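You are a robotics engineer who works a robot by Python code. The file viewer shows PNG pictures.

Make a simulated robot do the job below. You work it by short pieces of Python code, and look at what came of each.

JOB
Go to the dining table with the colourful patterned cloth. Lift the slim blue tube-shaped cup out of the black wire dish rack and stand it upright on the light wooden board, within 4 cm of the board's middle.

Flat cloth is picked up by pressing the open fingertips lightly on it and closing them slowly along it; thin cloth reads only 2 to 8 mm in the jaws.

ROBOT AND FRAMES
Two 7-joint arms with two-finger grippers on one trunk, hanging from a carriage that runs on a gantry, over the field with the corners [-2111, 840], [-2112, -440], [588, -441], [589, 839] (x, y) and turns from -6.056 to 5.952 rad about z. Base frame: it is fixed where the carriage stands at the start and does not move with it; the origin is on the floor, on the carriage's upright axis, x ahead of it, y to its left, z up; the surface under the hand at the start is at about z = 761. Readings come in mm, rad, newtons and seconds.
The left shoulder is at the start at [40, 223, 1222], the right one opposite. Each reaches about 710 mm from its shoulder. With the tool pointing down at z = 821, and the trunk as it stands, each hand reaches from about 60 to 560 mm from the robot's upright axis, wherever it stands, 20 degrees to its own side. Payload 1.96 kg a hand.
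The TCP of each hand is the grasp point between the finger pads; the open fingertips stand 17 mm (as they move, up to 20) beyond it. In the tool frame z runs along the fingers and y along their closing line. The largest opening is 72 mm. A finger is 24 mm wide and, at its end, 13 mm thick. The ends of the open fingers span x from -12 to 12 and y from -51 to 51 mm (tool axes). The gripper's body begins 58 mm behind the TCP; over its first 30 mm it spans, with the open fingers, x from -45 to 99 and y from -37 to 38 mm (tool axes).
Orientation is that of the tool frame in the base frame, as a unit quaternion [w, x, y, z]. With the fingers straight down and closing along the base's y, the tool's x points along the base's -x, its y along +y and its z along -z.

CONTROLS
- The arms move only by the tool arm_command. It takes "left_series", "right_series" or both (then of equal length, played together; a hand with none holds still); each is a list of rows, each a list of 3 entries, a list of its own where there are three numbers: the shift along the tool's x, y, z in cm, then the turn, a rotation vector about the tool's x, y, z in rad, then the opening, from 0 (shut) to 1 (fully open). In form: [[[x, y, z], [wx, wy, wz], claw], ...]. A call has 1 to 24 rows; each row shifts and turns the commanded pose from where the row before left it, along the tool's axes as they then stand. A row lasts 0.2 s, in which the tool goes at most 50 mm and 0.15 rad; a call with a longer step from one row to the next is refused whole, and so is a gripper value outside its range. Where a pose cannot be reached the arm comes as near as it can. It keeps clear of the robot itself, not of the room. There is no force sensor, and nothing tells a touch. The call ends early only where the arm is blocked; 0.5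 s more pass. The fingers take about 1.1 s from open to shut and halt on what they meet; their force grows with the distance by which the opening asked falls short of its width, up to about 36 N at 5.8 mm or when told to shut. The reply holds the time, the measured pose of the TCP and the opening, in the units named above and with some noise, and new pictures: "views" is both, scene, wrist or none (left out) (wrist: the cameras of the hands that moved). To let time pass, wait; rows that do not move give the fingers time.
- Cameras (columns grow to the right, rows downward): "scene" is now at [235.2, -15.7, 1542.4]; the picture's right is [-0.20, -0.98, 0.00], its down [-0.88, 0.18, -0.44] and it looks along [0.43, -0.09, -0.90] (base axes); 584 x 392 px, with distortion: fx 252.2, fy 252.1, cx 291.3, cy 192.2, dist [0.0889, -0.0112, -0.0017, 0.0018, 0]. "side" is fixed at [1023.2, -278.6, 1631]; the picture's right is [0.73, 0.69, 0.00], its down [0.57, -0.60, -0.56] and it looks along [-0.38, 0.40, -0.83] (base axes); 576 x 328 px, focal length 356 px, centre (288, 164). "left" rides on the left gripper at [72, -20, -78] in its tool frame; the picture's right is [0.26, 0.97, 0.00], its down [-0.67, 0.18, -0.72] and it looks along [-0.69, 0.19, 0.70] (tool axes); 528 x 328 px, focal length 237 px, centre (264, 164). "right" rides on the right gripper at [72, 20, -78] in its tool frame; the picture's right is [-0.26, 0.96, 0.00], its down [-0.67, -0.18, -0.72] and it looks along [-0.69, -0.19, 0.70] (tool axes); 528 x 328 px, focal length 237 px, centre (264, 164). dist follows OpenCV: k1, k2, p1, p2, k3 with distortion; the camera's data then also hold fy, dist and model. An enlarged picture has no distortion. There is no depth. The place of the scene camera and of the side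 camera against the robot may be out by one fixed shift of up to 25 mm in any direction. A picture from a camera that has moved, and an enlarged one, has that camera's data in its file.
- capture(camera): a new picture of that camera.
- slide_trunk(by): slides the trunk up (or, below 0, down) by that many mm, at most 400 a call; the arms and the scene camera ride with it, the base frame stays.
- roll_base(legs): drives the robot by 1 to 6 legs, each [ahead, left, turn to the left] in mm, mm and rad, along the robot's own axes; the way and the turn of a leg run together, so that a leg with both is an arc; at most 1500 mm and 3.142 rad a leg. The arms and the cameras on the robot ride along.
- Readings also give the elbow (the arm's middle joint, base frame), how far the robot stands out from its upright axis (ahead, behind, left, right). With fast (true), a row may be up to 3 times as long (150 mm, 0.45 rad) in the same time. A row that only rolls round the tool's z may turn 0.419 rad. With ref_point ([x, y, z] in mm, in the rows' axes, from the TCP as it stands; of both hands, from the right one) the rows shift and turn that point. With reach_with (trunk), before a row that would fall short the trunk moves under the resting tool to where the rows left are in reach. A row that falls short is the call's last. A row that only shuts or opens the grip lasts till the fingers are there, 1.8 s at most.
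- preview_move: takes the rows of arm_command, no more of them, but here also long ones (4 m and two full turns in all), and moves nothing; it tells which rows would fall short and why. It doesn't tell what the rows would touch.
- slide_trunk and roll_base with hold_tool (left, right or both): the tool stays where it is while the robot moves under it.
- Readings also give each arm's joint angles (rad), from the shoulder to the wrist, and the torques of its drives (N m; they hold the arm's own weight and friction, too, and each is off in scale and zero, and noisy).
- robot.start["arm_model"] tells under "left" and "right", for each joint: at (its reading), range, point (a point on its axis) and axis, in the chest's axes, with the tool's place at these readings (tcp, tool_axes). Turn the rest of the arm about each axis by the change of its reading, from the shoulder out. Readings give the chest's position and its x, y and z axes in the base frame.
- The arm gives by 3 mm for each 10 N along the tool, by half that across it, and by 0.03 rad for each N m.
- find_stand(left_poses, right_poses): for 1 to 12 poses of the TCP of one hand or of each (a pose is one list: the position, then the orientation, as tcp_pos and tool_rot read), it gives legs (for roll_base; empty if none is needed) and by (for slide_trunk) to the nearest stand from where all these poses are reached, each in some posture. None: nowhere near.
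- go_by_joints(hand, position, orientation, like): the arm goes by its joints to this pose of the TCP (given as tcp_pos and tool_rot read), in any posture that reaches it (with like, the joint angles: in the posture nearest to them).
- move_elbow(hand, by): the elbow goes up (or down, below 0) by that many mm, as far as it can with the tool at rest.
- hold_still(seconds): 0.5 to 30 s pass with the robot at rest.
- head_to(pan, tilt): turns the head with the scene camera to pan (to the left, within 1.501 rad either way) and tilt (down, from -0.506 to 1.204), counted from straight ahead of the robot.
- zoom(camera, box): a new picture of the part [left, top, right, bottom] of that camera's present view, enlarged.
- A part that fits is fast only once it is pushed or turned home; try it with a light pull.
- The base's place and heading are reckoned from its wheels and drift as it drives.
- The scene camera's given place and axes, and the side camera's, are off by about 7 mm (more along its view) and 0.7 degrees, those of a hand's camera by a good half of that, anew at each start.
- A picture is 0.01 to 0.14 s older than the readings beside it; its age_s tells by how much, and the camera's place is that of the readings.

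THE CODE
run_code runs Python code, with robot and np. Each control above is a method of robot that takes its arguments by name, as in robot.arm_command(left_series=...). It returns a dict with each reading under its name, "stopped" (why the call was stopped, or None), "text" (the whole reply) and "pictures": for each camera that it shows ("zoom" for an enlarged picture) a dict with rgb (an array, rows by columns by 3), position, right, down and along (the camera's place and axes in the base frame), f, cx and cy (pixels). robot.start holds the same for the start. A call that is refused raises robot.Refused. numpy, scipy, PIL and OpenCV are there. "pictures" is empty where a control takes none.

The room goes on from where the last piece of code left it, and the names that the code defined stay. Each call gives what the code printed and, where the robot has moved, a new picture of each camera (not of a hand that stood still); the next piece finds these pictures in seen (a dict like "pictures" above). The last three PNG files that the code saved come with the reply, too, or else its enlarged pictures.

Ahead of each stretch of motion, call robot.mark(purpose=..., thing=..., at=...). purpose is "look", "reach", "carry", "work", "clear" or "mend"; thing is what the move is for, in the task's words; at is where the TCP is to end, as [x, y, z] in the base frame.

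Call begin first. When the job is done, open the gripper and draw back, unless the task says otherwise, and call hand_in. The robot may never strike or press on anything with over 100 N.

Request:
begin()

```text
The code runs in /workdir/runs/start0.
time: 0.0
left_tcp_pos: [420.3, 228.0, 1079.9]
left_tool_rot: [0.0, 0.0, 1.0, 0.0]
left_gripper_width: 71.9
left_joint angles: [2.562, 0.005, -0.016, 1.765, -0.005, -0.796, -0.012]
left_joint torques: [10.47, 1.56, 1.47, -3.37, 0.1, 0.02, 0.02]
left_elbow: [206.2, 223.9, 1424.5]
right_tcp_pos: [383.3, -117.9, 1035.5]
right_tool_rot: [0.0, 0.0, 1.0, 0.0]
right_gripper_width: 71.9
right_joint angles: [2.505, -0.103, 0.316, 1.88, 0.133, -0.621, 0.237]
right_joint torques: [10.94, 2.0, 0.9, -4.7, 0.15, -0.07, -0.02]
right_elbow: [214.0, -185.9, 1413.9]
trunk travel left (down, up): [-625.0, 215.0]
robot x, y, heading: [1.4, 6.1, -0.004]
stands out: [466.0, 94.0, 280.0, 279.0]
chest position: [-0.2, 0.6, 1223.1]
chest axes: [[1.0, 0.0, 0.0], [0.0, 1.0, 0.0], [0.0, 0.0, 1.0]]
head pan, tilt: [-0.206, 1.114]
at 0 s; pictures: scene, right, left, side
```

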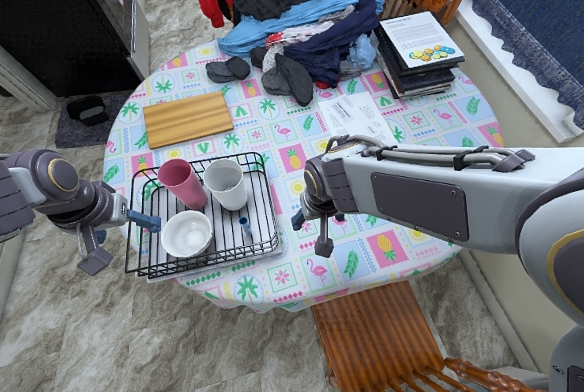

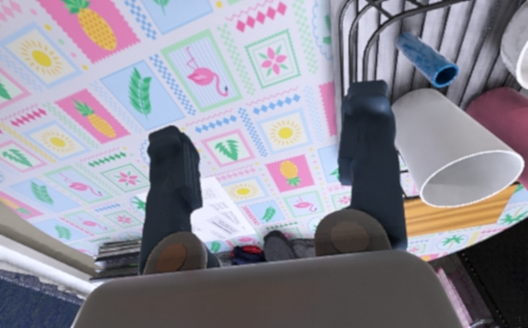

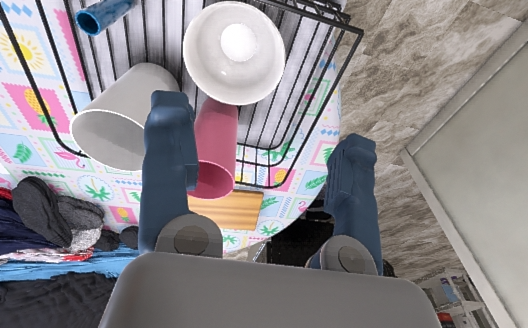

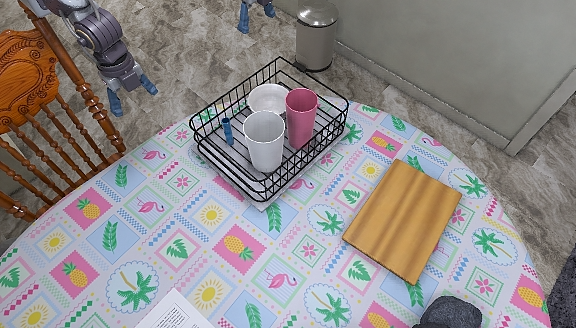

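```python
from PIL import Image
st=robot.start
print(st.keys())
for k,p in st['pictures'].items():
    print(k,{a:b for a,b in p.items() if a!='rgb'})
print(st['arm_model'])
z1=robot.zoom(camera='scene',box=[180,170,300,280])
z2=robot.zoom(camera='side',box=[180,70,300,180])
z3=robot.zoom(camera='right',box=[360,0,500,120])
for z in (z1,z2,z3):
    print({a:b for a,b in z['pictures']['zoom'].items() if a!='rgb'}, z['pictures']['zoom']['rgb'].shape)
```

```text
dict_keys(['stopped', 'text', 'time', 'left_tcp_pos', 'left_tool_rot', 'left_gripper_width', 'left_joint angles', 'left_joint torques', 'left_elbow', 'right_tcp_pos', 'right_tool_rot', 'right_gripper_width', 'right_joint angles', 'right_joint torques', 'right_elbow', 'trunk travel left (down, up)', 'robot x, y, heading', 'stands out', 'chest position', 'chest axes', 'head pan, tilt', 'pictures', 'arm_model'])
scene {'position': array([ 235.2,  -15.7, 1542.4]), 'right': array([-0.205 , -0.9788,  0.    ]), 'down': array([-0.8781,  0.1839, -0.4416]), 'along': array([ 0.4323, -0.0905, -0.8972]), 'f': 252.2, 'cx': 291.3, 'cy': 192.2, 'fy': 252.1, 'dist': array([ 0.0889, -0.0112, -0.0017,  0.0018,  0.    ]), 'model': 'radial', 'age_s': 0.081}
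right {'position': array([ 313. , -100.5, 1114.9]), 'right': array([ 0.2624,  0.9649, -0.0011]), 'down': array([ 0.6748, -0.1828,  0.7151]), 'along': array([ 0.6898, -0.1884, -0.6991]), 'f': 237.1, 'cx': 264.0, 'cy': 164.0, 'age_s': 0.081}
left {'position': array([ 350.7,  208.7, 1158.4]), 'right': array([-2.615e-01,  9.652e-01,  1.000e-04]), 'down': array([0.6748, 0.1827, 0.7151]), 'along': array([ 0.6902,  0.187 , -0.699 ]), 'f': 237.1, 'cx': 264.0, 'cy': 164.0, 'age_s': 0.083}
side {'position': array([1023.2, -278.6, 1631. ]), 'right': array([0.7251, 0.6887, 0.    ]), 'down': array([ 0.5714, -0.6017, -0.5581]), 'along': array([-0.3843,  0.4046, -0.8298]), 'f': 355.6, 'cx': 288.0, 'cy': 164.0, 'age_s': 0.092}
{'left': {'at': [2.56162, 0.00559, -0.01536, 1.76523, -0.00541, -0.79639, -0.01204], 'range': [[-1.15192, 2.96706], [-0.40143, 2.56563], [-2.56563, 2.56563], [0.03491, 2.51327], [-1.46608, 1.46608], [-2.00713, 2.00713], [-3.00197, 3.00197]], 'point': [[40.0, 157.9, 0.0], [40.0, 222.7, 0.0], [82.8, 223.1, 65.4], [206.0, 224.6, 202.8], [371.2, 227.7, 80.0], [420.8, 228.3, 31.4], [420.8, 228.3, -23.6]], 'axis': [[0.0, -1.0, 0.0], [-0.8365, 0.0, 0.548], [-0.548, -0.0056, -0.8365], [-0.016, 0.9999, 0.0038], [0.6992, 0.0085, 0.7149], [0.0121, -0.9999, 0.0], [0.0, 0.0, 1.0]], 'slides': [False, False, False, False, False, False, False], 'tcp': [420.9, 228.3, -141.6], 'tool_axes': [[-1.0, 0.0, 0.0], [0.0, 1.0, 0.0], [0.0, 0.0, -1.0]]}, 'right': {'at': [2.50472, -0.10245, 0.3166, 1.88042, 0.13265, -0.62116, 0.23806], 'range': [[-1.15192, 2.96706], [-0.40143, 2.56563], [-2.56563, 2.56563], [0.03491, 2.51327], [-1.46608, 1.46608], [-2.00713, 2.00713], [-3.00197, 3.00197]], 'point': [[40.0, -157.9, 0.0], [40.0, -222.7, 0.0], [86.2, -214.7, 62.5], [214.8, -187.4, 192.0], [344.8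, -128.3, 43.7], [384.0, -118.8, -12.7], [384.0, -118.9, -67.7]], 'axis': [[0.0, -1.0, 0.0], [0.804, 0.0, -0.5946], [0.5915, 0.1023, 0.7998], [-0.3081, 0.9453, 0.107], [-0.7904, -0.1918, -0.5818], [0.2354, -0.9719, 0.0006], [-0.0001, -0.0006, -1.0]], 'slides': [False, False, False, False, False, False, False], 'tcp': [384.0, -118.9, -185.7], 'tool_axes': [[-1.0, 0.0005, 0.0001], [0.0005, 1.0, -0.0006], [-0.0001, -0.0006, -1.0]]}}
{'position': array([ 235.2,  -15.7, 1542.4]), 'right': array([-0.205 , -0.9788,  0.    ]), 'down': array([-0.8781,  0.1839, -0.4416]), 'along': array([ 0.4323, -0.0905, -0.8972]), 'f': 903.6, 'cx': 472.8, 'cy': 79.5, 'age_s': 0.081} (391, 584, 3)
{'position': array([1023.2, -278.6, 1631. ]), 'right': array([0.7251, 0.6887, 0.    ]), 'down': array([ 0.5714, -0.6017, -0.5581]), 'along': array([-0.3843,  0.4046, -0.8298]), 'f': 1060.5, 'cx': 431.1, 'cy': 280.3, 'age_s': 0.092} (328, 576, 3)
{'position': array([ 313. , -100.5, 1114.9]), 'right': array([ 0.2624,  0.9649, -0.0011]), 'down': array([ 0.6748, -0.1828,  0.7151]), 'along': array([ 0.6898, -0.1884, -0.6991]), 'f': 648.1, 'cx': -189.7, 'cy': 448.3, 'age_s': 0.081} (328, 528, 3)
at 0 s; pictures: 002_zoom.png, 003_zoom.png, 004_zoom.png
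```

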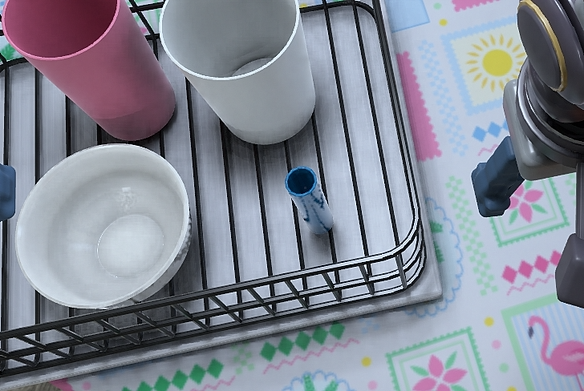

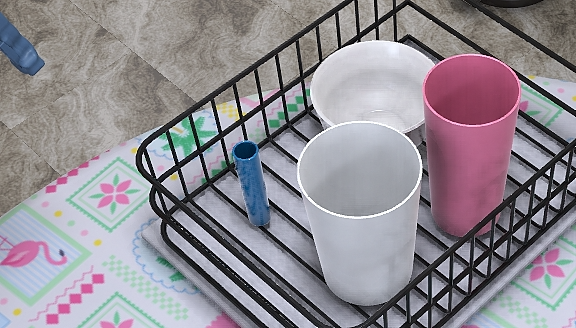

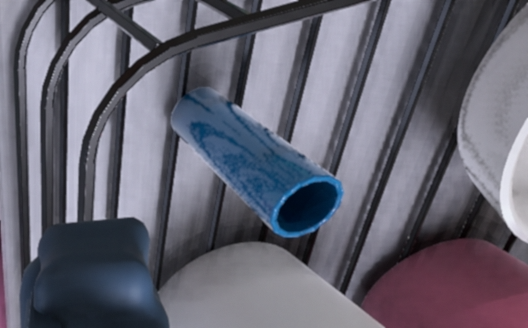

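```python
import cv2
from scipy.spatial.transform import Rotation as Rot
np.set_printoptions(precision=2,suppress=True)
def ray(p,uv):
    u,v=uv
    if 'dist' in p and p.get('dist') is not None:
        K=np.array([[p['f'],0,p['cx']],[0,p.get('fy',p['f']),p['cy']],[0,0,1]])
        x,y=cv2.undistortPoints(np.array([[[u,v]]],float),K,np.array(p['dist']))[0,0]
    else:
        x=(u-p['cx'])/p['f']; y=(v-p['cy'])/p['f']
    d=p['right']*x+p['down']*y+p['along']
    return np.array(p['position'],float),d/np.linalg.norm(d)
def onz(p,uv,z):
    o,d=ray(p,uv); return o+d*(z-o[2])/d[2]
def tri(obs):
    A=np.zeros((3,3));b=np.zeros(3);R=[]
    for p,uv in obs:
        o,d=ray(p,uv); M=np.eye(3)-np.outer(d,d);A+=M;b+=M@o;R.append((o,M))
    X=np.linalg.solve(A,b)
    return X,[round(float(np.linalg.norm(M@(X-o))),1) for o,M in R]
def proj(p,X):
    d=np.array(X,float)-p['position']
    x=d@p['right']/(d@p['along']); y=d@p['down']/(d@p['along'])
    if p.get('dist') is not None:
        k1,k2,p1,p2,k3=p['dist']; r=x*x+y*y; s=1+k1*r+k2*r*r
        x,y=x*s+2*p1*x*y+p2*(r+2*x*x), y*s+p1*(r+2*y*y)+2*p2*x*y
    return np.array([p['cx']+p['f']*x,p['cy']+p.get('fy',p['f'])*y])
Z=lambda c,b: robot.zoom(camera=c,box=b)['pictures']['zoom']
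zs,zd,zr=[z['pictures']['zoom'] for z in (z1,z2,z3)]
zl=Z('left',[50,0,170,75])
zsb=Z('scene',[130,70,250,165])
zdb=Z('side',[320,145,490,295])
```

```text
at 0 s; pictures: 005_zoom.png, 006_zoom.png, 007_zoom.png
```

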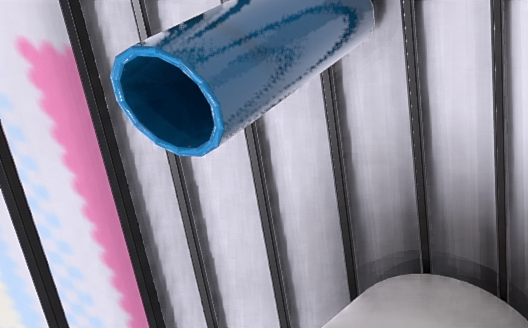

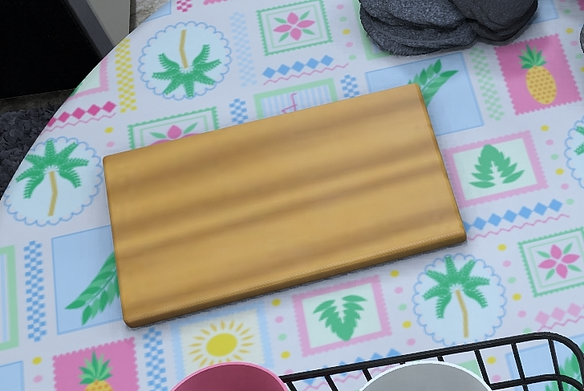

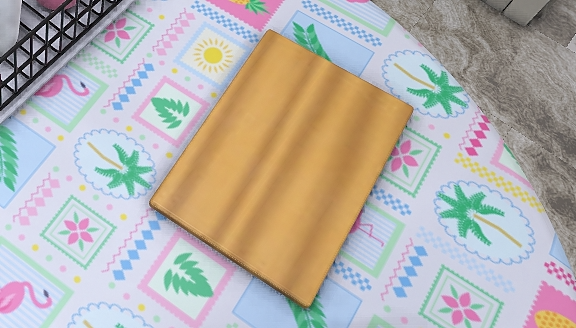

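```python
P=st['pictures']
top={'s':(zs,(301,181.5)),'d':(zd,(245.5,150.5)),'r':(zr,(307,206.5)),'l':(zl,(166.5,100))}
for ks in ['sdrl','rl','sd','dr','dl','sr','sl']:
    print(ks,tri([top[k] for k in ks]))
bot={'s':(zs,(320,223)),'d':(zd,(259,218)),'r':(zr,(197,113))}
for ks in ['sdr','sd','dr']:
    print('bot',ks,tri([bot[k] for k in ks]))
# board corners
cs=[(103,157),(417,84),(466,235),(125,321)]
cd=[(413,107),(310,305),(149,202),(269,29)]
C=[]
for a,b in zip(cs,cd):
    X,e=tri([(zsb,a),(zdb,b)]);C.append(X);print(X,e, onz(zsb,a,775),onz(zdb,b,775))
print(np.mean(C,0))
# white cup
print('white',tri([(P['scene'],(222.5,175)),(zd,(359,169)),(P['right'],(472,178.5))]))
print('pink',tri([(P['scene'],(174.5,172.5)),(zd,(471.5,89))]))
print('bowl',tri([(zs,(102,226)),(P['left'],(234,53))]))
```

```text
sdrl (array([470.82,  57.95, 895.24]), [18.1, 9.8, 16.2, 6.5])
rl (array([469.64,  50.46, 879.42]), [0.8, 0.8])
sd (array([479.56,  58.68, 918.31]), [2.4, 2.4])
dr (array([463.7 ,  56.6 , 890.73]), [11.4, 11.4])
dl (array([463.22,  63.45, 899.53]), [2.3, 2.3])
sr (array([503.72,  74.01, 839.17]), [8.1, 8.1])
sl (array([473.41,  61.69, 903.23]), [12.1, 12.1])
bot sdr (array([472.07,  56.7 , 801.01]), [15.1, 7.3, 17.3])
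bot sd (array([478.66,  58.88, 819.83]), [3.4, 3.4])
bot dr (array([463.76,  55.17, 793.92]), [10.1, 10.1])
[1041.76  374.05  810.59] [4.8, 4.8] [1085.25  398.5   775.  ] [1041.62  396.15  775.  ]
[1079.34   85.97  808.61] [3.8, 3.8] [1120.78   94.32  775.  ] [1080.59   96.72  775.  ]
[886.82  59.72 807.96] [3.8, 3.8] [918.25  66.88 775.  ] [880.55  69.11 775.  ]
[850.88 349.6  810.64] [3.7, 3.7] [883.49 371.63 775.  ] [843.1  372.11 775.  ]
[964.7  217.33 809.45]
white (array([594.11,  91.05, 942.72]), [17.0, 10.0, 18.0])
pink (array([616.07, 201.85, 985.67]), [2.5, 2.5])
bowl (array([463.13, 203.96, 912.22]), [14.4, 14.4])
at 0 s; pictures: none, as the robot has not moved
```

```python
def projN(p,X):
    d=X-p['position']
    w=d@p['along']
    x=d@p['right']/w; y=d@p['down']/w
    if p.get('dist') is not None:
        k1,k2,p1,p2,k3=p['dist']; r=x*x+y*y; s=1+k1*r+k2*r*r
        x,y=x*s+2*p1*x*y+p2*(r+2*x*x), y*s+p1*(r+2*y*y)+2*p2*x*y
    u=p['cx']+p['f']*x; v=p['cy']+p.get('fy',p['f'])*y
    u=np.where(w>0,u,-1e4)
    return u,v
X0,X1,Y0,Y1=300,1200,-400,500
def ortho(p,z=761,s=1.0):
    xs=np.arange(X1,X0,-s); ys=np.arange(Y1,Y0,-s)
    G=np.stack(np.broadcast_arrays(xs[:,None],ys[None,:],np.array(z,float)),-1).astype(float)
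    u,v=projN(p,G)
    return cv2.remap(p['rgb'],u.astype(np.float32),v.astype(np.float32),cv2.INTER_CUBIC)
O={k:ortho(P[k]) for k in P}
Image.fromarray(np.hstack([O['scene'],O['side']])).save('o1.png')
Image.fromarray(np.hstack([O['left'],O['right']])).save('o2.png')
```

```text
at 0 s; pictures: o1.png, o2.png
```

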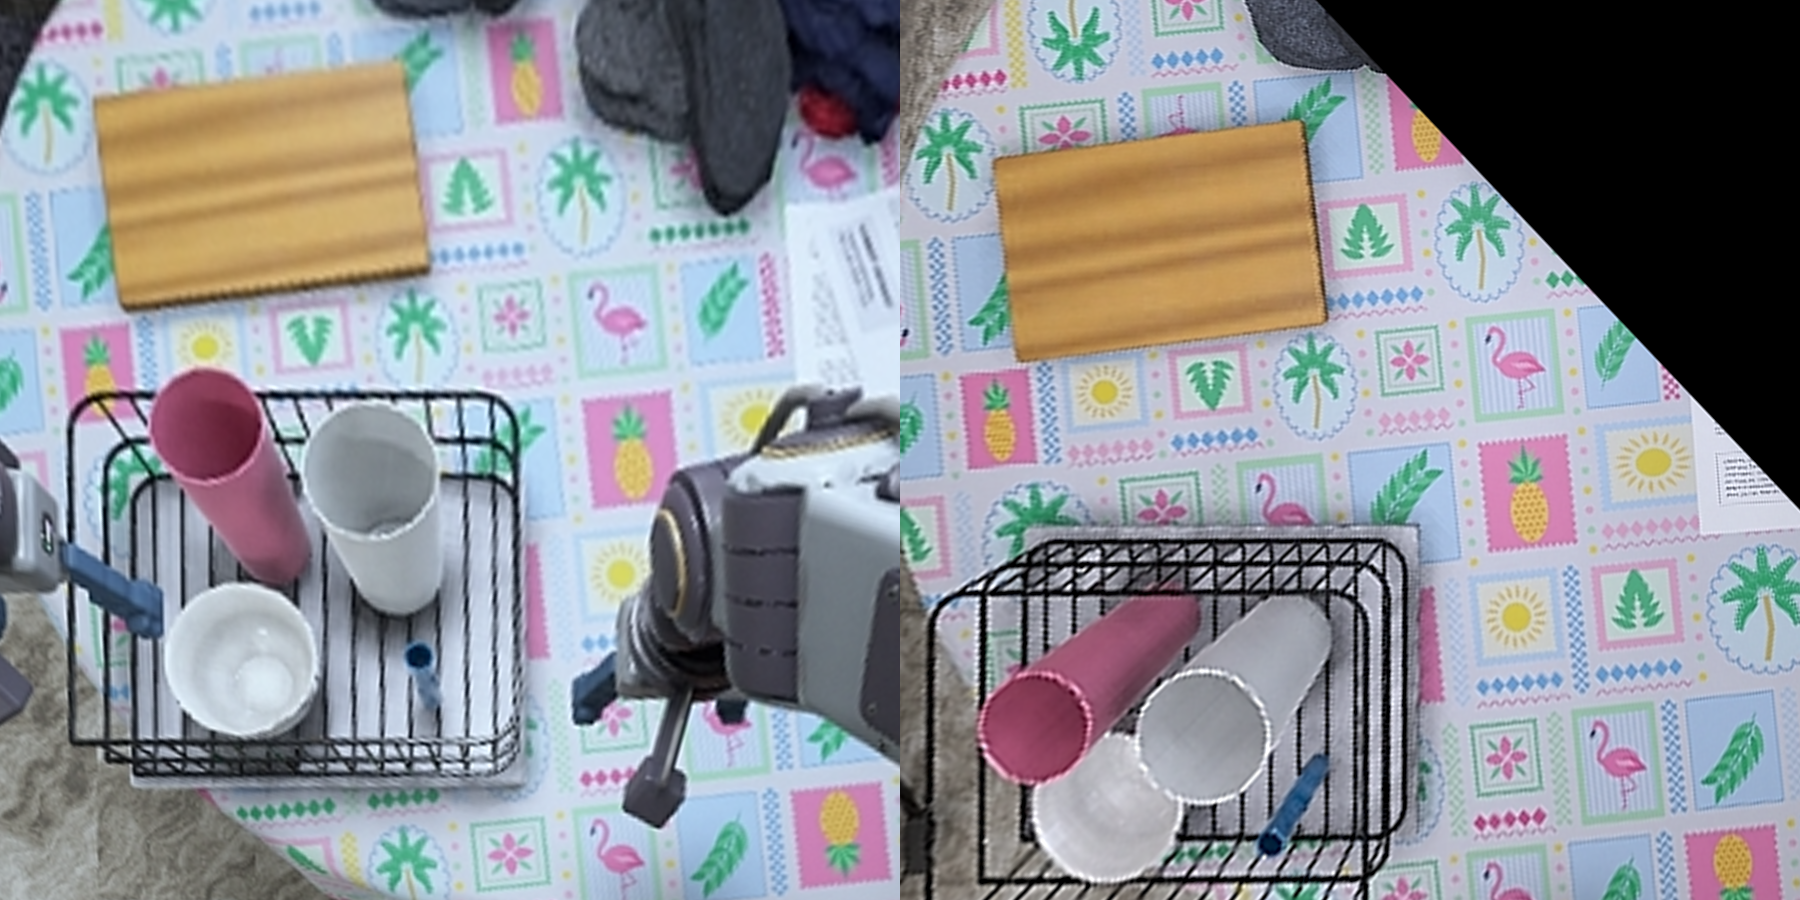

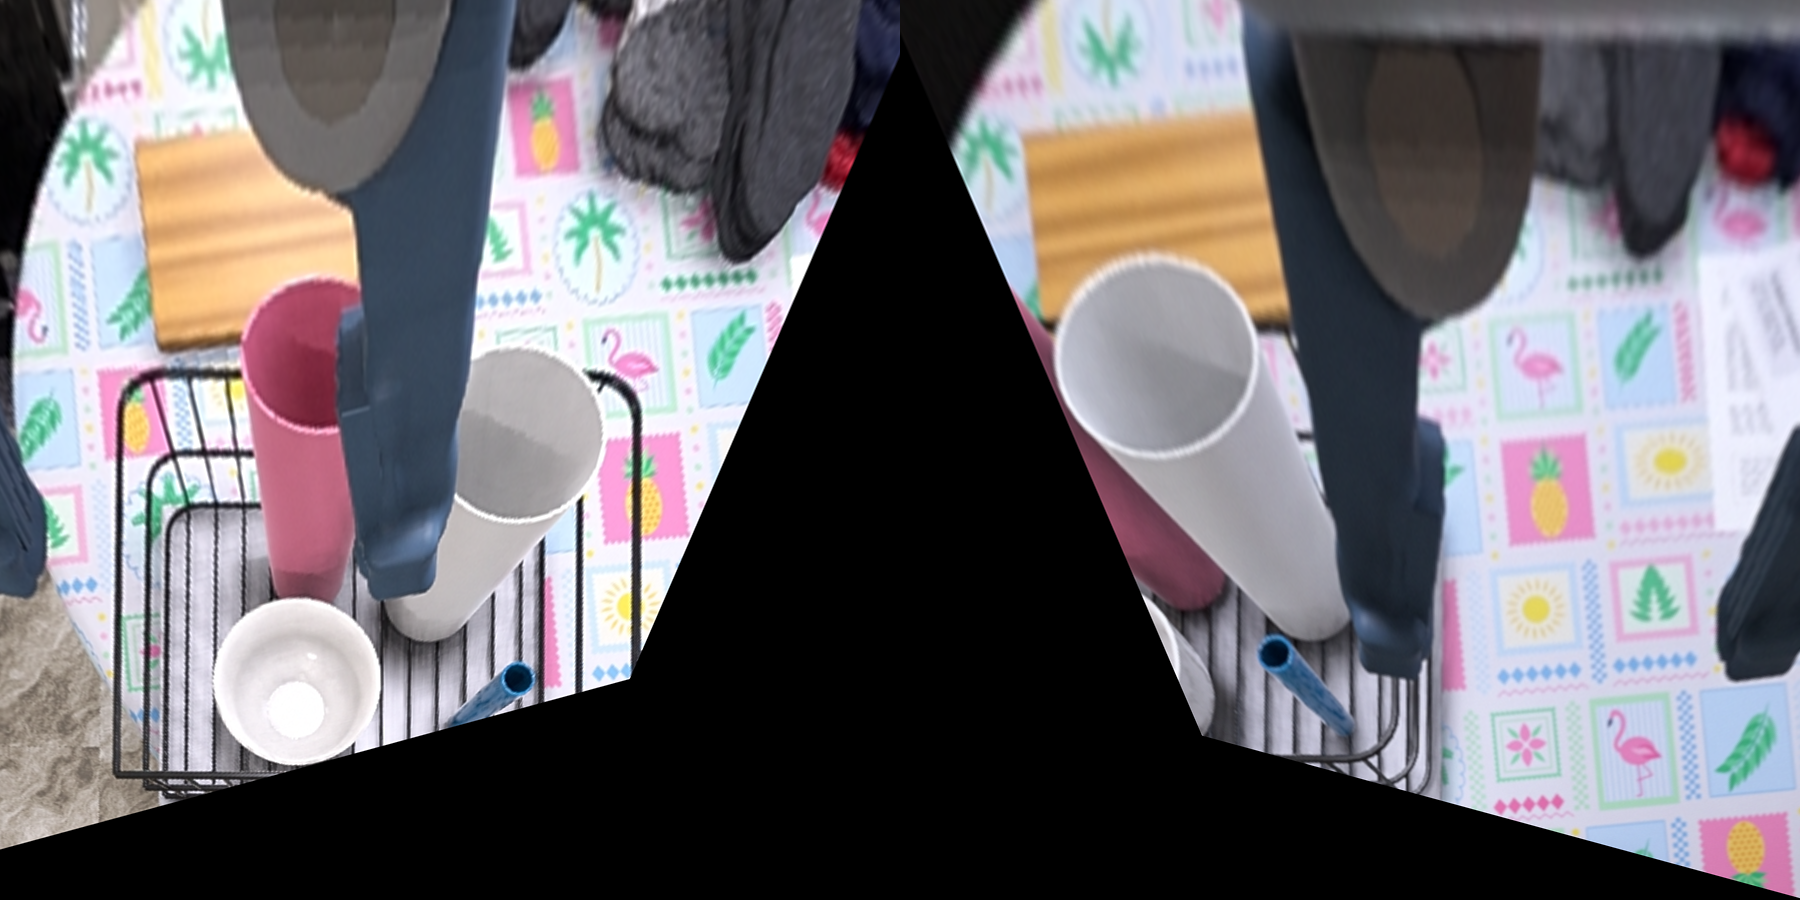

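```python
from scipy.optimize import least_squares
def feat(im):
    l=cv2.cvtColor(im,cv2.COLOR_RGB2LAB).astype(np.float32)
    return cv2.GaussianBlur(l,(0,0),1.5)-cv2.GaussianBlur(l,(0,0),12)
F={k:feat(O[k]) for k in O}
# features given in side ortho coordinates (col,row), with guesses in the others
fe=[ # side, scene, left, right
((628,495),(630,455),(644,495),(648,490)),
((613,617),(613,573),(628,606),(636,608)),
((603,757),(613,718),None,(625,745)),
((715,762),None,None,(733,748)),
((835,757),None,None,(845,742)),
((737,597),None,None,(755,592)),
((750,462),(750,415),None,(769,460)),
((610,362),(618,320),(628,362),(636,362)),
((577,225),(580,182),(595,232),None),
((467,233),(466,188),None,None),
((510,360),(511,315),None,None),
((412,372),(413,325),None,None),
((311,385),(310,338),None,None),
((48,155),(45,110),(88,158),(85,155)),
((175,45),None,(205,50),(210,45)),
((92,310),(88,265),(128,305),None),
((96,420),(97,380),(138,415),None),
((712,345),(720,300),(731,346),(736,345)),
((836,870),(842,830),None,(846,860)),
((620,825),(617,778),None,(628,803)),
((620,688),None,None,(640,672)),
((737,672),None,None,(755,660)),
((478,297),(482,255),(505,298),None),
((78,80),(72,35),(110,88),(108,90)),
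]
names=['side','scene','left','right']
def o2w(c,r): return np.array([X1-r,Y1-c,761.])
OBS=[];h=28
for i,f in enumerate(fe):
    c,r=f[0]
    T=F['side'][max(r-h,0):r+h+1,max(c-h,0):c+h+1]
    ob=[('side',proj(P['side'],o2w(c,r)))];s=''
    for k,g in zip(names[1:],f[1:]):
        if g is None: continue
        w=14
        r0=max(g[1]-h-w,0);c0=max(g[0]-h-w,0)
        S=F[k][r0:g[1]+h+w+1,c0:g[0]+h+w+1]
        m=cv2.matchTemplate(S,T,cv2.TM_CCOEFF_NORMED)
        _,mx,_,loc=cv2.minMaxLoc(m)
        cc,rr=c0+loc[0]+h,r0+loc[1]+h
        s+=f' {k}:{mx:.2f}({cc-c},{rr-r})'
        if mx>0.6: ob.append((k,proj(P[k],o2w(cc,rr))))
    print(i,f[0],s)
    if len(ob)>1: OBS.append(ob)
```

```text
0 (628, 495)  scene:0.96(4,-44) left:0.33(14,-5) right:0.96(20,-3)
1 (613, 617)  scene:0.51(4,-43) left:0.16(13,-11) right:0.92(20,-8)
2 (603, 757)  scene:0.19(23,-29) right:0.93(20,-13)
3 (715, 762)  right:0.95(17,-12)
4 (835, 757)  right:0.95(13,-11)
5 (737, 597)  right:0.93(17,-6)
6 (750, 462)  scene:0.17(4,-44) right:0.86(17,-1)
7 (610, 362)  scene:0.92(3,-44) left:0.29(17,-1) right:0.88(21,1)
8 (577, 225)  scene:0.83(2,-45) left:0.84(17,6)
9 (467, 233)  scene:0.93(1,-45)
10 (510, 360)  scene:0.90(2,-44)
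11 (412, 372)  scene:0.95(2,-44)
12 (311, 385)  scene:0.95(1,-44)
13 (48, 155)  scene:0.90(-3,-47) left:0.80(39,7) right:0.44(39,3)
14 (175, 45)  left:0.42(34,11) right:0.82(34,8)
15 (92, 310)  scene:0.86(0,-46) left:0.78(37,-2)
16 (96, 420)  scene:0.67(-1,-54) left:0.50(37,-5)
17 (712, 345)  scene:0.54(4,-46) left:0.53(12,1) right:0.51(18,2)
18 (836, 870)  scene:0.98(6,-43) right:0.70(13,-17)
19 (620, 825)  scene:0.56(-9,-42) right:0.40(19,-16)
20 (620, 688)  right:0.94(19,-10)
21 (737, 672)  right:0.95(16,-8)
22 (478, 297)  scene:0.92(1,-45) left:0.80(35,1)
23 (78, 80)  scene:0.80(-4,-48) left:0.80(38,10) right:0.54(37,7)
at 0 s; pictures: none, as the robot has not moved
```

```python
bad={(1,'scene'),(16,'scene'),(22,'left')}
# rebuild cleanly
OBS=[]
for i,f in enumerate(fe):
    c,r=f[0]
    T=F['side'][max(r-h,0):r+h+1,max(c-h,0):c+h+1]
    ob=[('side',P['side'],proj(P['side'],o2w(c,r)))]
    for k,g in zip(names[1:],f[1:]):
        if g is None or (i,k) in bad: continue
        w=14
        r0=max(g[1]-h-w,0);c0=max(g[0]-h-w,0)
        m=cv2.matchTemplate(F[k][r0:g[1]+h+w+1,c0:g[0]+h+w+1],T,cv2.TM_CCOEFF_NORMED)
        _,mx,_,loc=cv2.minMaxLoc(m)
        if mx>0.75: ob.append((k,P[k],proj(P[k],o2w(c0+loc[0]+h,r0+loc[1]+h))))
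    if len(ob)>1: OBS.append((True,ob))
OBS.append((False,[('scene',zs,(301,181.5)),('side',zd,(245.5,150.5)),('right',zr,(307,206.5)),('left',zl,(166.5,100))]))
for a,b in zip(cs,cd): OBS.append((False,[('scene',zsb,a),('side',zdb,b)]))
def adj(p,d):
    q=dict(p); R=Rot.from_rotvec(d[3:]).as_matrix()
    q['position']=p['position']+d[:3]
    for k in('right','down','along'): q[k]=R@p[k]
    return q
def unpack(x):
    D={k:x[6*i:6*i+6].copy() for i,k in enumerate(names)}
    D['side'][:3]+=x[24:27];D['scene'][:3]+=x[27:30]
    return D
def res(x,common):
    D=unpack(x); r=[]
    for i,k in enumerate(names):
        s=(5,0.009) if i<2 else (2.7,0.005)
        r+=list(x[6*i:6*i+3]/s[0])+list(x[6*i+3:6*i+6]/s[1])
    r+=list(x[24:30]/15)
    r+=list((x[24:27]-x[27:30])/common)
    r.append((x[30]-761)/3)
    for j,(pl,ob) in enumerate(OBS):
        X=x[31+3*j:34+3*j]
        if pl: r.append((X[2]-x[30])/0.3)
        for k,p,uv in ob:
            r+=list((proj(adj(p,D[k]),X)-uv)/(0.4*(p['f']/P[k]['f'])**0.6))
    return np.array(r)
x0=np.r_[np.zeros(30),761,np.concatenate([tri([(p,uv) for k,p,uv in ob])[0] for pl,ob in OBS])]
for common in (100,0.1):
    sol=least_squares(res,x0,args=(common,),x_scale='jac',loss='soft_l1')
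    D=unpack(sol.x)
    print('cost',sol.cost,'table',sol.x[30])
    for k in D: print(k,D[k][:3],np.degrees(D[k][3:]))
    print(sol.x[-15:].reshape(5,3), sol.x[-12:].reshape(4,3).mean(0))
```

```text
cost 12.952247759596077 table 760.2991018521175
side [  0.86 -15.45 -17.2 ] [-0.2  -0.2  -0.23]
scene [-13.57  -6.39 -16.04] [-0.48  0.38 -0.64]
left [-2.02 -0.11  3.44] [-0.01 -0.26  0.08]
right [ 2.68  0.64 -0.93] [-0.2  -0.32  0.06]
[[ 470.98   48.82  881.16]
 [1047.7   365.14  771.33]
 [1084.84   72.06  769.11]
 [ 887.65   45.76  768.62]
 [ 852.78  342.14  770.95]] [968.24 206.27 770.  ]
cost 13.92531298683475 table 761.3731803305657
side [ -6.23 -11.28 -20.05] [-0.31 -0.37 -0.23]
scene [-11.96  -6.98 -19.65] [-0.4   0.44 -0.6 ]
left [-1.94 -0.59  2.92] [-0.01 -0.19  0.09]
right [ 3.07  1.12 -1.85] [-0.11 -0.27  0.1 ]
[[ 470.26   48.97  881.56]
 [1042.92  363.76  772.36]
 [1079.98   72.91  769.8 ]
 [ 883.87   46.32  769.69]
 [ 849.3   340.67  772.01]] [964.02 205.92 770.96]
at 0 s; pictures: none, as the robot has not moved
```

```python
A=lambda k,p: adj(p,D[k])
za=Z('side',[212,108,246,152]); zb=Z('scene',[230,208,264,242]); zc=Z('right',[385,22,470,96])
def show(ps,name,scale=1):
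    ims=[p['rgb'] if isinstance(p,dict) else p for p in ps]
    H=max(i.shape[0] for i in ims)
    im=np.hstack([np.pad(i,((0,H-i.shape[0]),(0,0),(0,0))) for i in ims])
    Image.fromarray(im).resize((int(im.shape[1]*scale),int(im.shape[0]*scale)),Image.LANCZOS).save(name)
def circ(p,c,r,im=None,col=(255,0,0),s=2):
    if im is None: im=cv2.resize(p['rgb'],None,fx=s,fy=s,interpolation=cv2.INTER_CUBIC)
    t=np.linspace(0,2*np.pi,25)
    for a in t:
        uv=(proj(p,np.array(c)+r*np.array([np.cos(a),np.sin(a),0]))+0.5)*s-0.5
        cv2.circle(im,(int(round(uv[0])),int(round(uv[1]))),1,col,-1)
    return im
for n,(k,z) in enumerate([('side',za),('scene',zb),('right',zc)]):
    p=A(k,z)
    im=circ(p,(470.3,49,881.5),12)
    im=circ(p,(470.3,49,781.5),11,im,(255,255,0))
    Image.fromarray(im).save(f'c{n}.png')
print('white',tri([(A('scene',P['scene']),(222.5,175)),(A('side',zd),(359,169)),(A('right',P['right']),(472,178.5))]))
print('pink',tri([(A('scene',P['scene']),(174.5,172.5)),(A('side',zd),(471.5,89))]))
print('bowl',tri([(A('scene',zs),(102,226)),(A('left',P['left']),(234,53)),(A('side',zd),(372,88))]))
```

```text
white (array([589.23,  80.23, 929.33]), [2.4, 2.3, 3.3])
pink (array([610.35, 193.09, 951.05]), [0.5, 0.5])
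bowl (array([475.76, 202.83, 849.46]), [3.9, 2.8, 1.6])
at 0 s; pictures: c0.png, c1.png, c2.png
```

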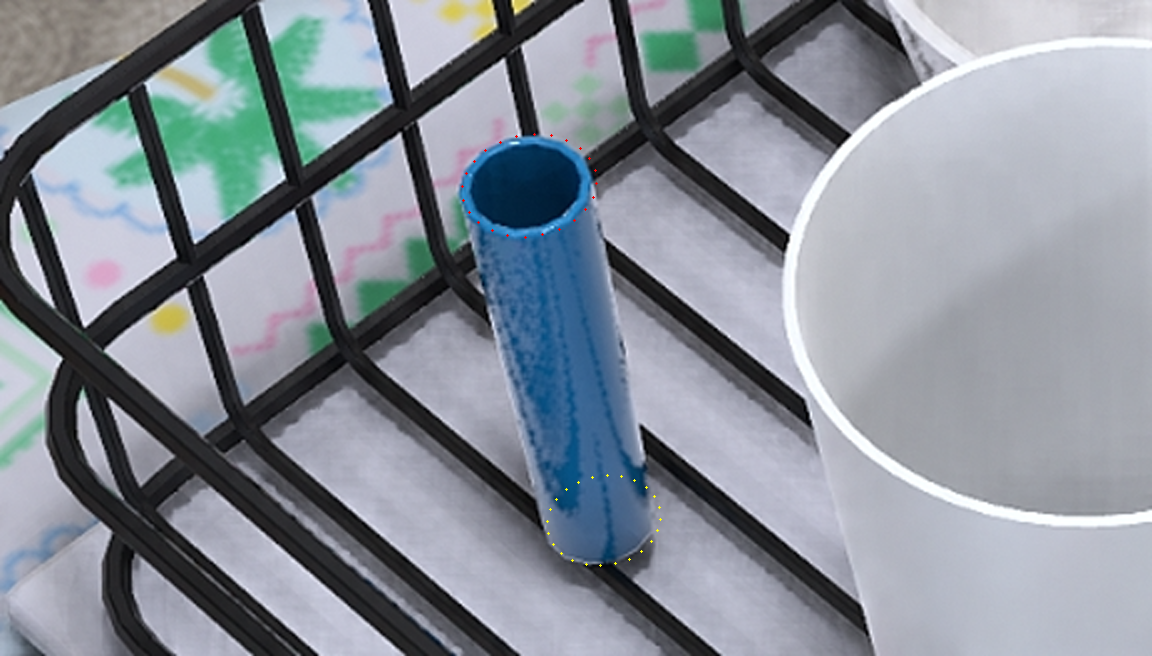

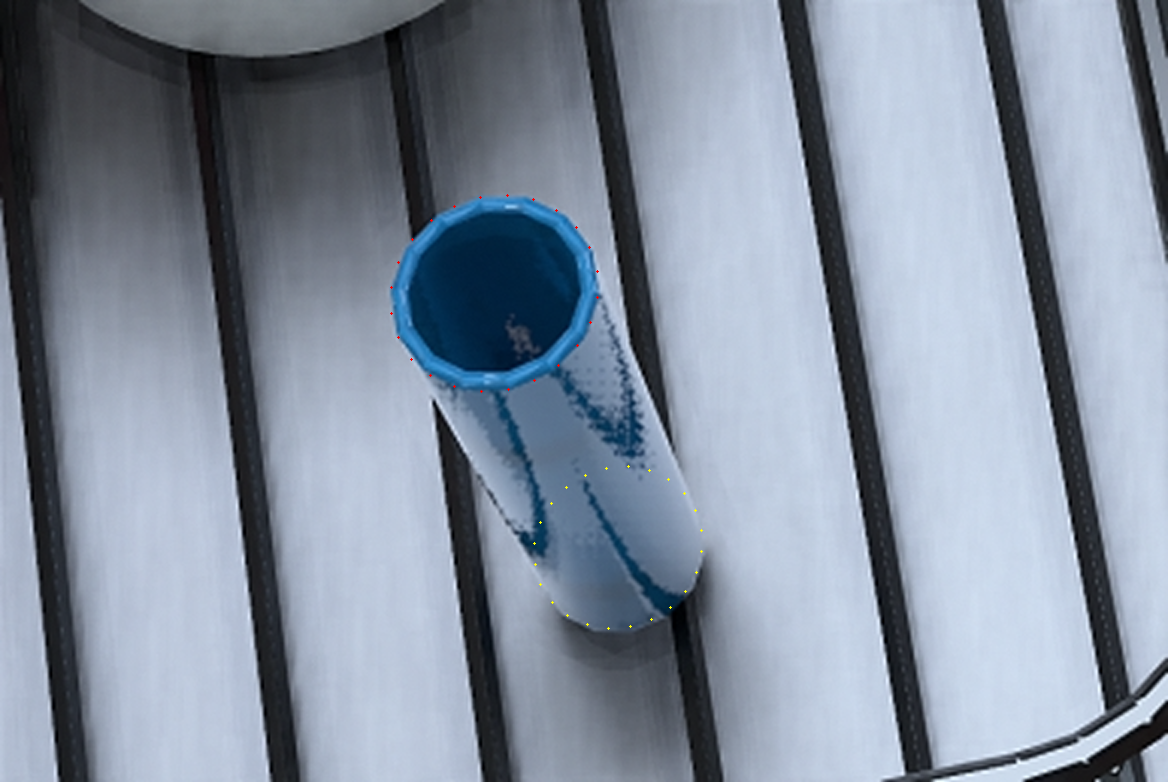

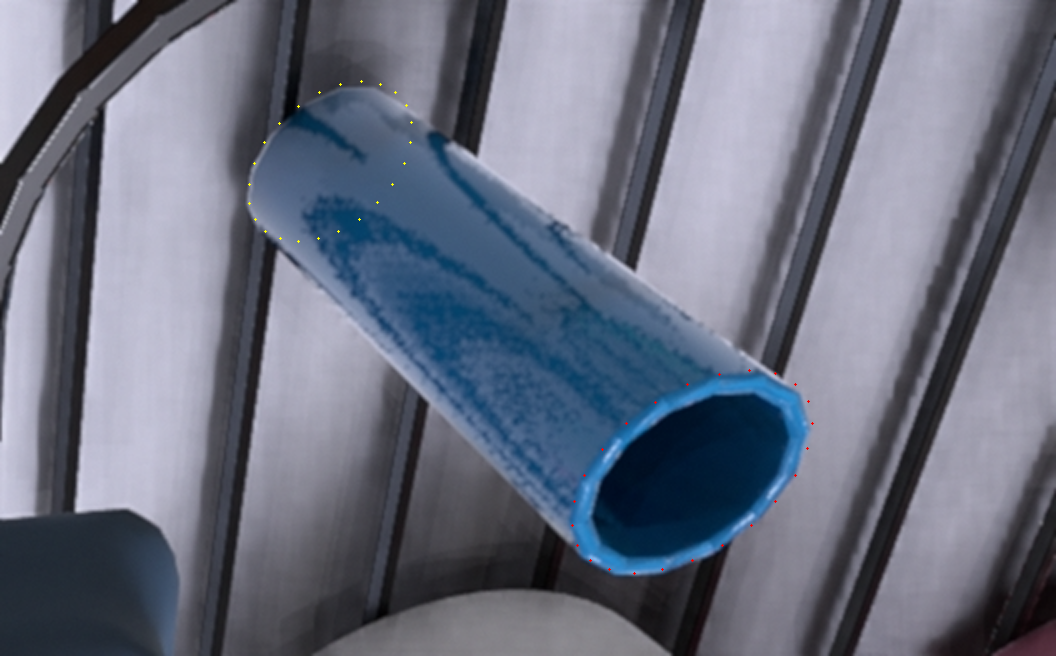

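```python
zt=Z('side',[0,0,210,120])
zk=Z('side',[180,45,360,215])
zk2=Z('scene',[115,140,295,290])
for z in (800,900,1000,1100): print(z,proj(A('side',zt),(0,0,z)))
# rack rim, by lines: near rim and right rim
def plane(p,a,b):
    o,d1=ray(p,a);_,d2=ray(p,b);n=np.cross(d1,d2);return n/np.linalg.norm(n),o
def rimline(obs,axis,val):
    M=[];b=[]
    for k,pa,pb in obs:
        n,o=plane(A(k,P[k]),proj(P[k],o2w(*pa)),proj(P[k],o2w(*pb)));M.append(n);b.append(n@o)
    e=np.eye(3)[axis];M.append(e);b.append(val)
    return np.linalg.lstsq(np.array(M),np.array(b),rcond=None)[0]
print('near rim',rimline([('scene',(100,743),(450,741)),('side',(60,881),(420,881))],1,50))
print('right rim',rimline([('scene',(518,450),(521,700)),('left',(636,420),(636,660)),('side',(466,640),(466,860))],0,470))
print(robot.find_stand(left_poses=[[[470,49,860],[0,0,1,0]],[[470,49,1070],[0,0,1,0]]]))
```

```text
800 [339.3  191.11]
900 [305.21 122.48]
1000 [265.49  42.51]
1100 [218.62 -51.86]
near rim [411.21  50.   848.91]
right rim [470.   -32.89 884.22]
Traceback (most recent call last):
  File "code8", line 17, in <module>
    print(robot.find_stand(left_poses=[[[470,49,860],[0,0,1,0]],[[470,49,1070],[0,0,1,0]]]))
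          ~~~~~~~~~~~~~~~~^^^^^^^^^^^^^^^^^^^^^^^^^^^^^^^^^^^^^^^^^^^^^^^^^^^^^^^^^^^^^^^^^
Refused: a pose must be a list of 7 entries
at 0 s; pictures: 011_zoom.png, 012_zoom.png, 013_zoom.png
```

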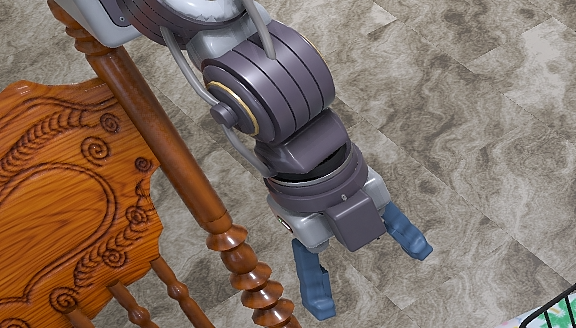

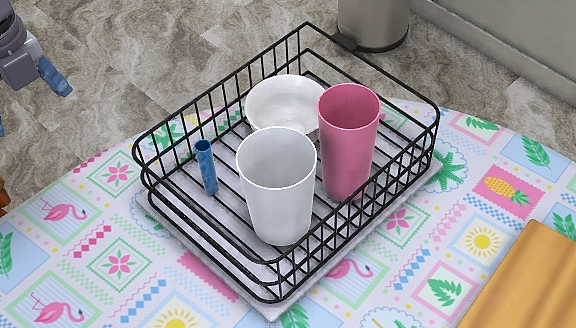

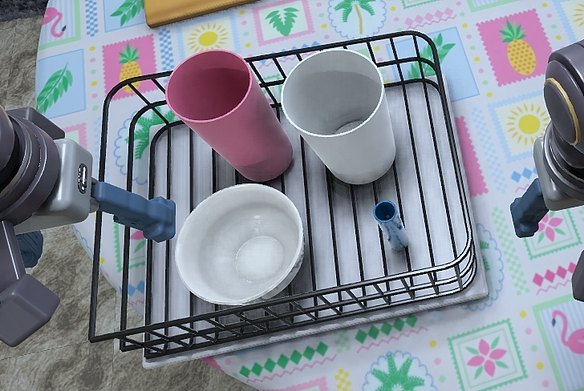

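```python
def Rq(q): return Rot.from_quat([q[1],q[2],q[3],q[0]]).as_matrix()
Rdown=Rq([0,0,1,0])
def curve_rows(ctrl,n,g0,g1,ease=True):
    from math import comb
    ctrl=np.array(ctrl,float);m=len(ctrl)-1
    ts=np.linspace(0,1,400)
    B=sum(comb(m,i)*(ts**i*(1-ts)**(m-i))[:,None]*ctrl[i] for i in range(m+1))
    L=np.r_[0,np.cumsum(np.linalg.norm(np.diff(B,axis=0),axis=1))]
    u=np.linspace(0,1,n+1); s=(3*u**2-2*u**3) if ease else u
    pts=np.stack([np.interp(s*L[-1],L,B[:,k]) for k in range(3)],1)
    return [[list(map(float,Rdown.T@(pts[i+1]-pts[i])/10)),[0,0,0],float(g0+(g1-g0)*u[i+1])] for i in range(n)]
def rep(r):
    for k in ('stopped','time','left_tcp_pos','left_tool_rot','left_gripper_width','right_tcp_pos','robot x, y, heading','chest position','left_joint torques'): print(k,r.get(k))
p0=np.array(st['left_tcp_pos']); pre=np.array([470,49,925.])
rows=curve_rows([p0,[465,60,1040],pre],10,1,0.72)
pv=robot.preview_move(left_series=rows+curve_rows([pre,[470,49,860]],4,.72,.72))
print(pv['text'])
```

```text
every row is in reach
at 0 s; pictures: scene, side
```

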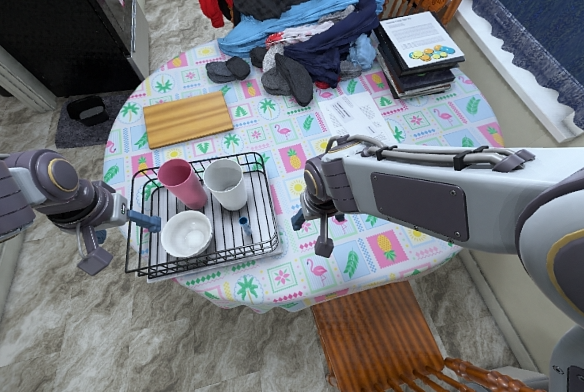

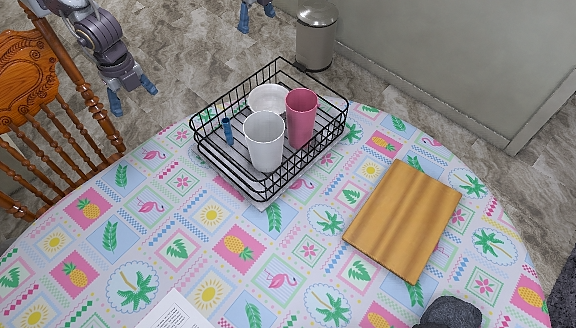

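```python
robot.mark(purpose='reach',thing='slim blue tube-shaped cup',at=[470,49,860])
r1=robot.arm_command(left_series=rows,views='both')
rep(r1)
Q1=r1['pictures']
for k in Q1: print(k,Q1[k]['position'])
```

```text
stopped None
time 2.5
left_tcp_pos [470.4, 50.0, 925.0]
left_tool_rot [-0.003, -0.002, 1.0, 0.002]
left_gripper_width 52.3
right_tcp_pos [383.3, -117.9, 1035.5]
robot x, y, heading [1.4, 6.1, -0.004]
chest position [-0.2, 0.6, 1223.1]
left_joint torques [12.68, 3.1, 1.18, -3.15, 0.1, 0.11, 0.04]
scene [ 235.2  -15.7 1542.4]
left [ 399.5   28.6 1004.3]
at 2 s; pictures: scene, left, side
```

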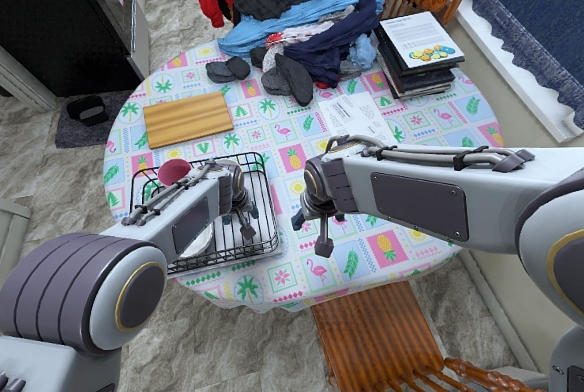

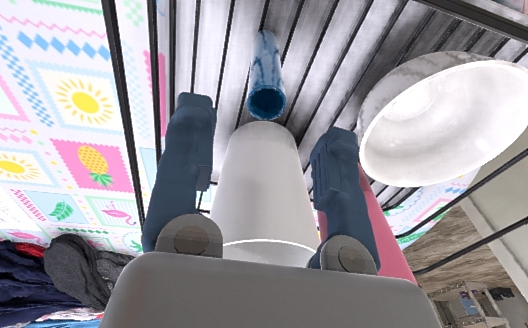

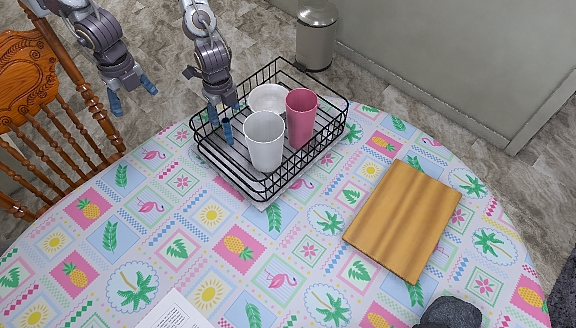

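```python
zl1=Z('left',[160,10,370,180]); zd1=Z('side',[175,50,295,160])
pl=A('left',zl1)
im=circ(pl,(470.3,49,881.5),11.7); im=circ(pl,(470.3,49,781.5),10.7,im,(255,255,0))
tcp=np.array(r1['left_tcp_pos']);R1=Rq(r1['left_tool_rot'])
def dots(p,im,tcp,R,w,s=2):
    for sy in(-1,1):
        for x in (-12,12):
            for y in (w/2,w/2+13):
                uv=(proj(p,tcp+R@np.array([x,sy*y,18]))+.5)*s-.5
                cv2.circle(im,tuple(int(round(a)) for a in uv),2,(0,255,0),-1)
    return im
Image.fromarray(dots(pl,im,tcp,R1,52.3)).save('a1.png')
pd=A('side',zd1)
im=circ(pd,(470.3,49,881.5),11.7)
Image.fromarray(dots(pd,im,tcp,R1,52.3)).save('a2.png')
print(onz(A('left',Q1['left']),(267,102.5),881.5),onz(Q1['left'],(267,102.5),881.5))
```

```text
[470.15  50.45 881.5 ] [469.89  50.39 881.5 ]
at 2 s; pictures: a1.png, a2.png
```

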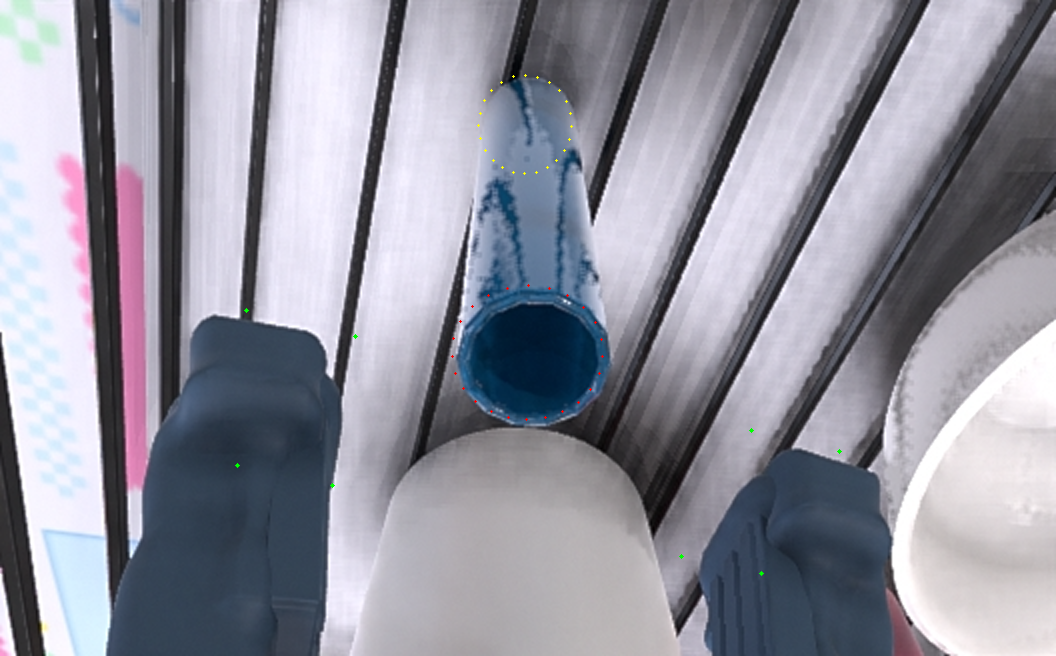

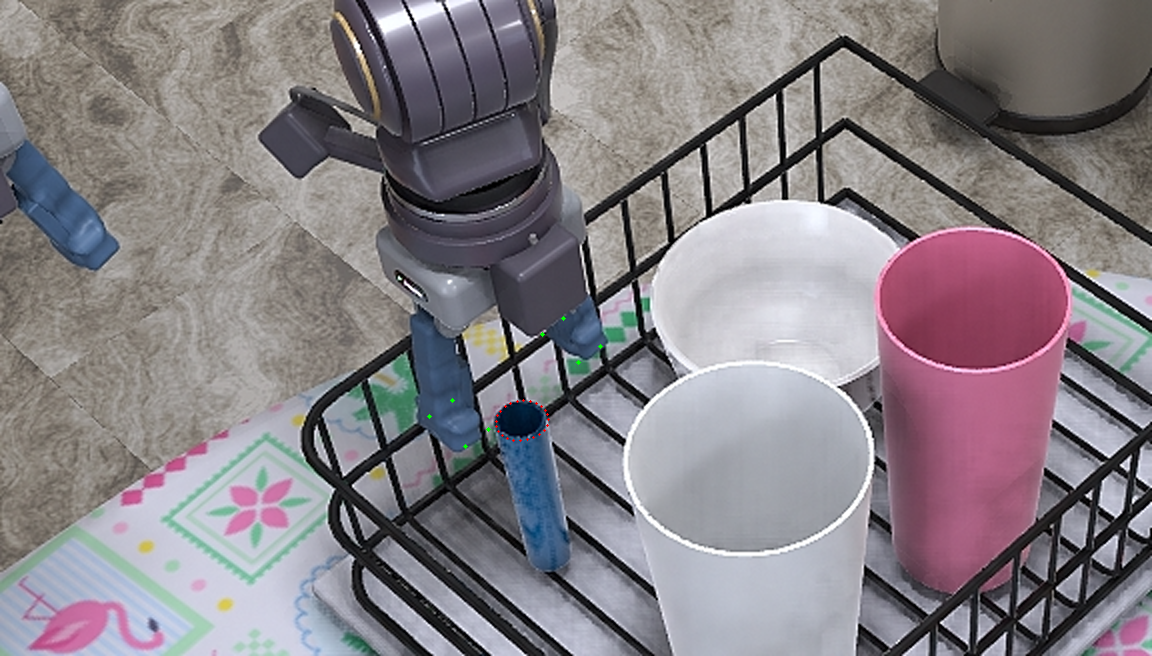

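```python
g=np.array([470.3,49,860.])
rows=curve_rows([pre,g],5,.72,.62)+[[[0,0,0],[0,0,0],.4],[[0,0,0],[0,0,0],.22],[[0,0,0],[0,0,0],.22]]
r2=robot.arm_command(left_series=rows,views='both')
rep(r2)
zd2=Z('side',[175,60,295,170]); zl2=Z('left',[160,10,370,230])
```

```text
stopped None
time 5.6
left_tcp_pos [470.4, 49.0, 860.5]
left_tool_rot [-0.002, -0.001, 1.0, 0.001]
left_gripper_width 23.1
right_tcp_pos [383.3, -117.9, 1035.5]
robot x, y, heading [1.4, 6.1, -0.004]
chest position [-0.2, 0.6, 1223.1]
left_joint torques [12.76, 2.43, 1.52, -3.14, 0.05, -0.02, 0.09]
at 6 s; pictures: scene, left, side, 021_zoom.png, 022_zoom.png
```

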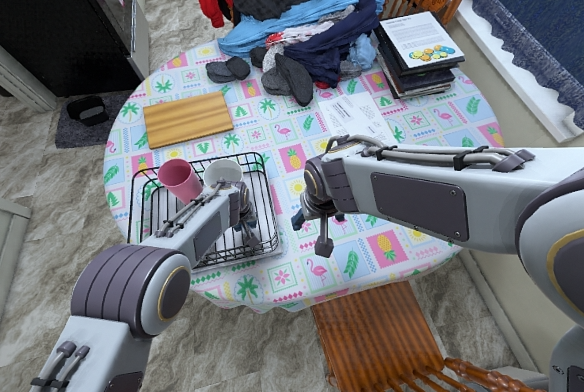

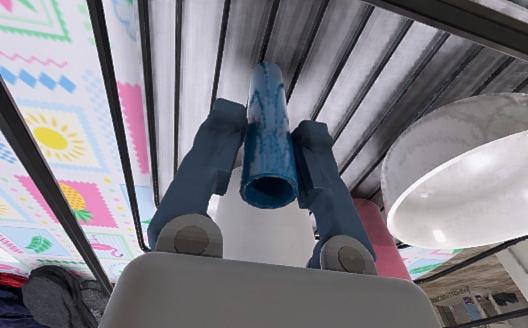

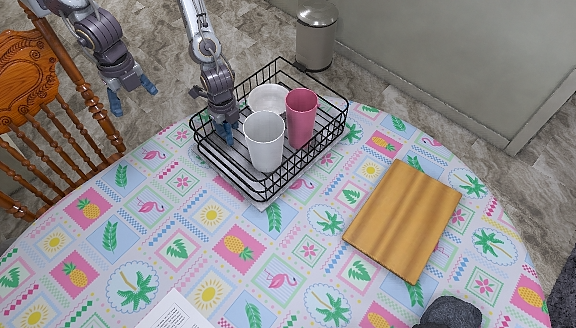

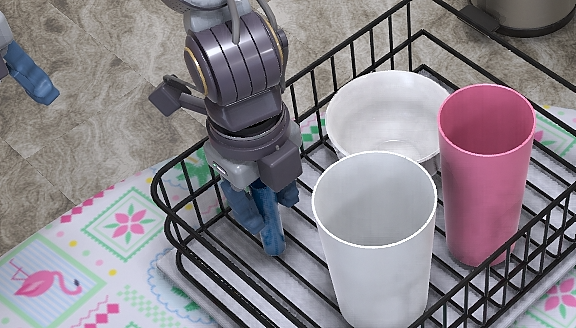

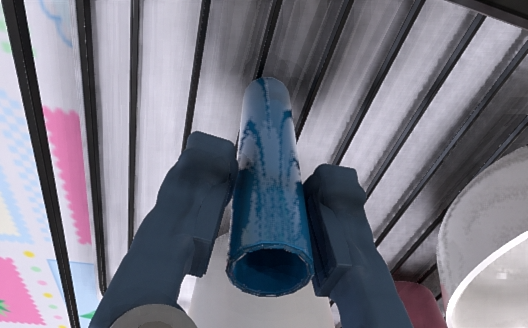

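```python
zc1=Z('scene',[400,270,584,392]); zc2=Z('side',[0,0,140,80]); zc3=Z('side',[0,0,260,240])
print(robot.find_stand(left_poses=[[964,206,850,0,0,1,0],[964,206,1070,0,0,1,0]]))
```

```text
{'stopped': None, 'text': 'legs: [[450.0, 75.0, 0.0], [0.0, 0.0, -0.524]]\nby: 0.0', 'legs': [[450.0, 75.0, 0.0], [0.0, 0.0, -0.524]], 'by': 0.0, 'pictures': {}}
at 6 s; pictures: scene, side, 024_zoom.png, 025_zoom.png, 026_zoom.png
```

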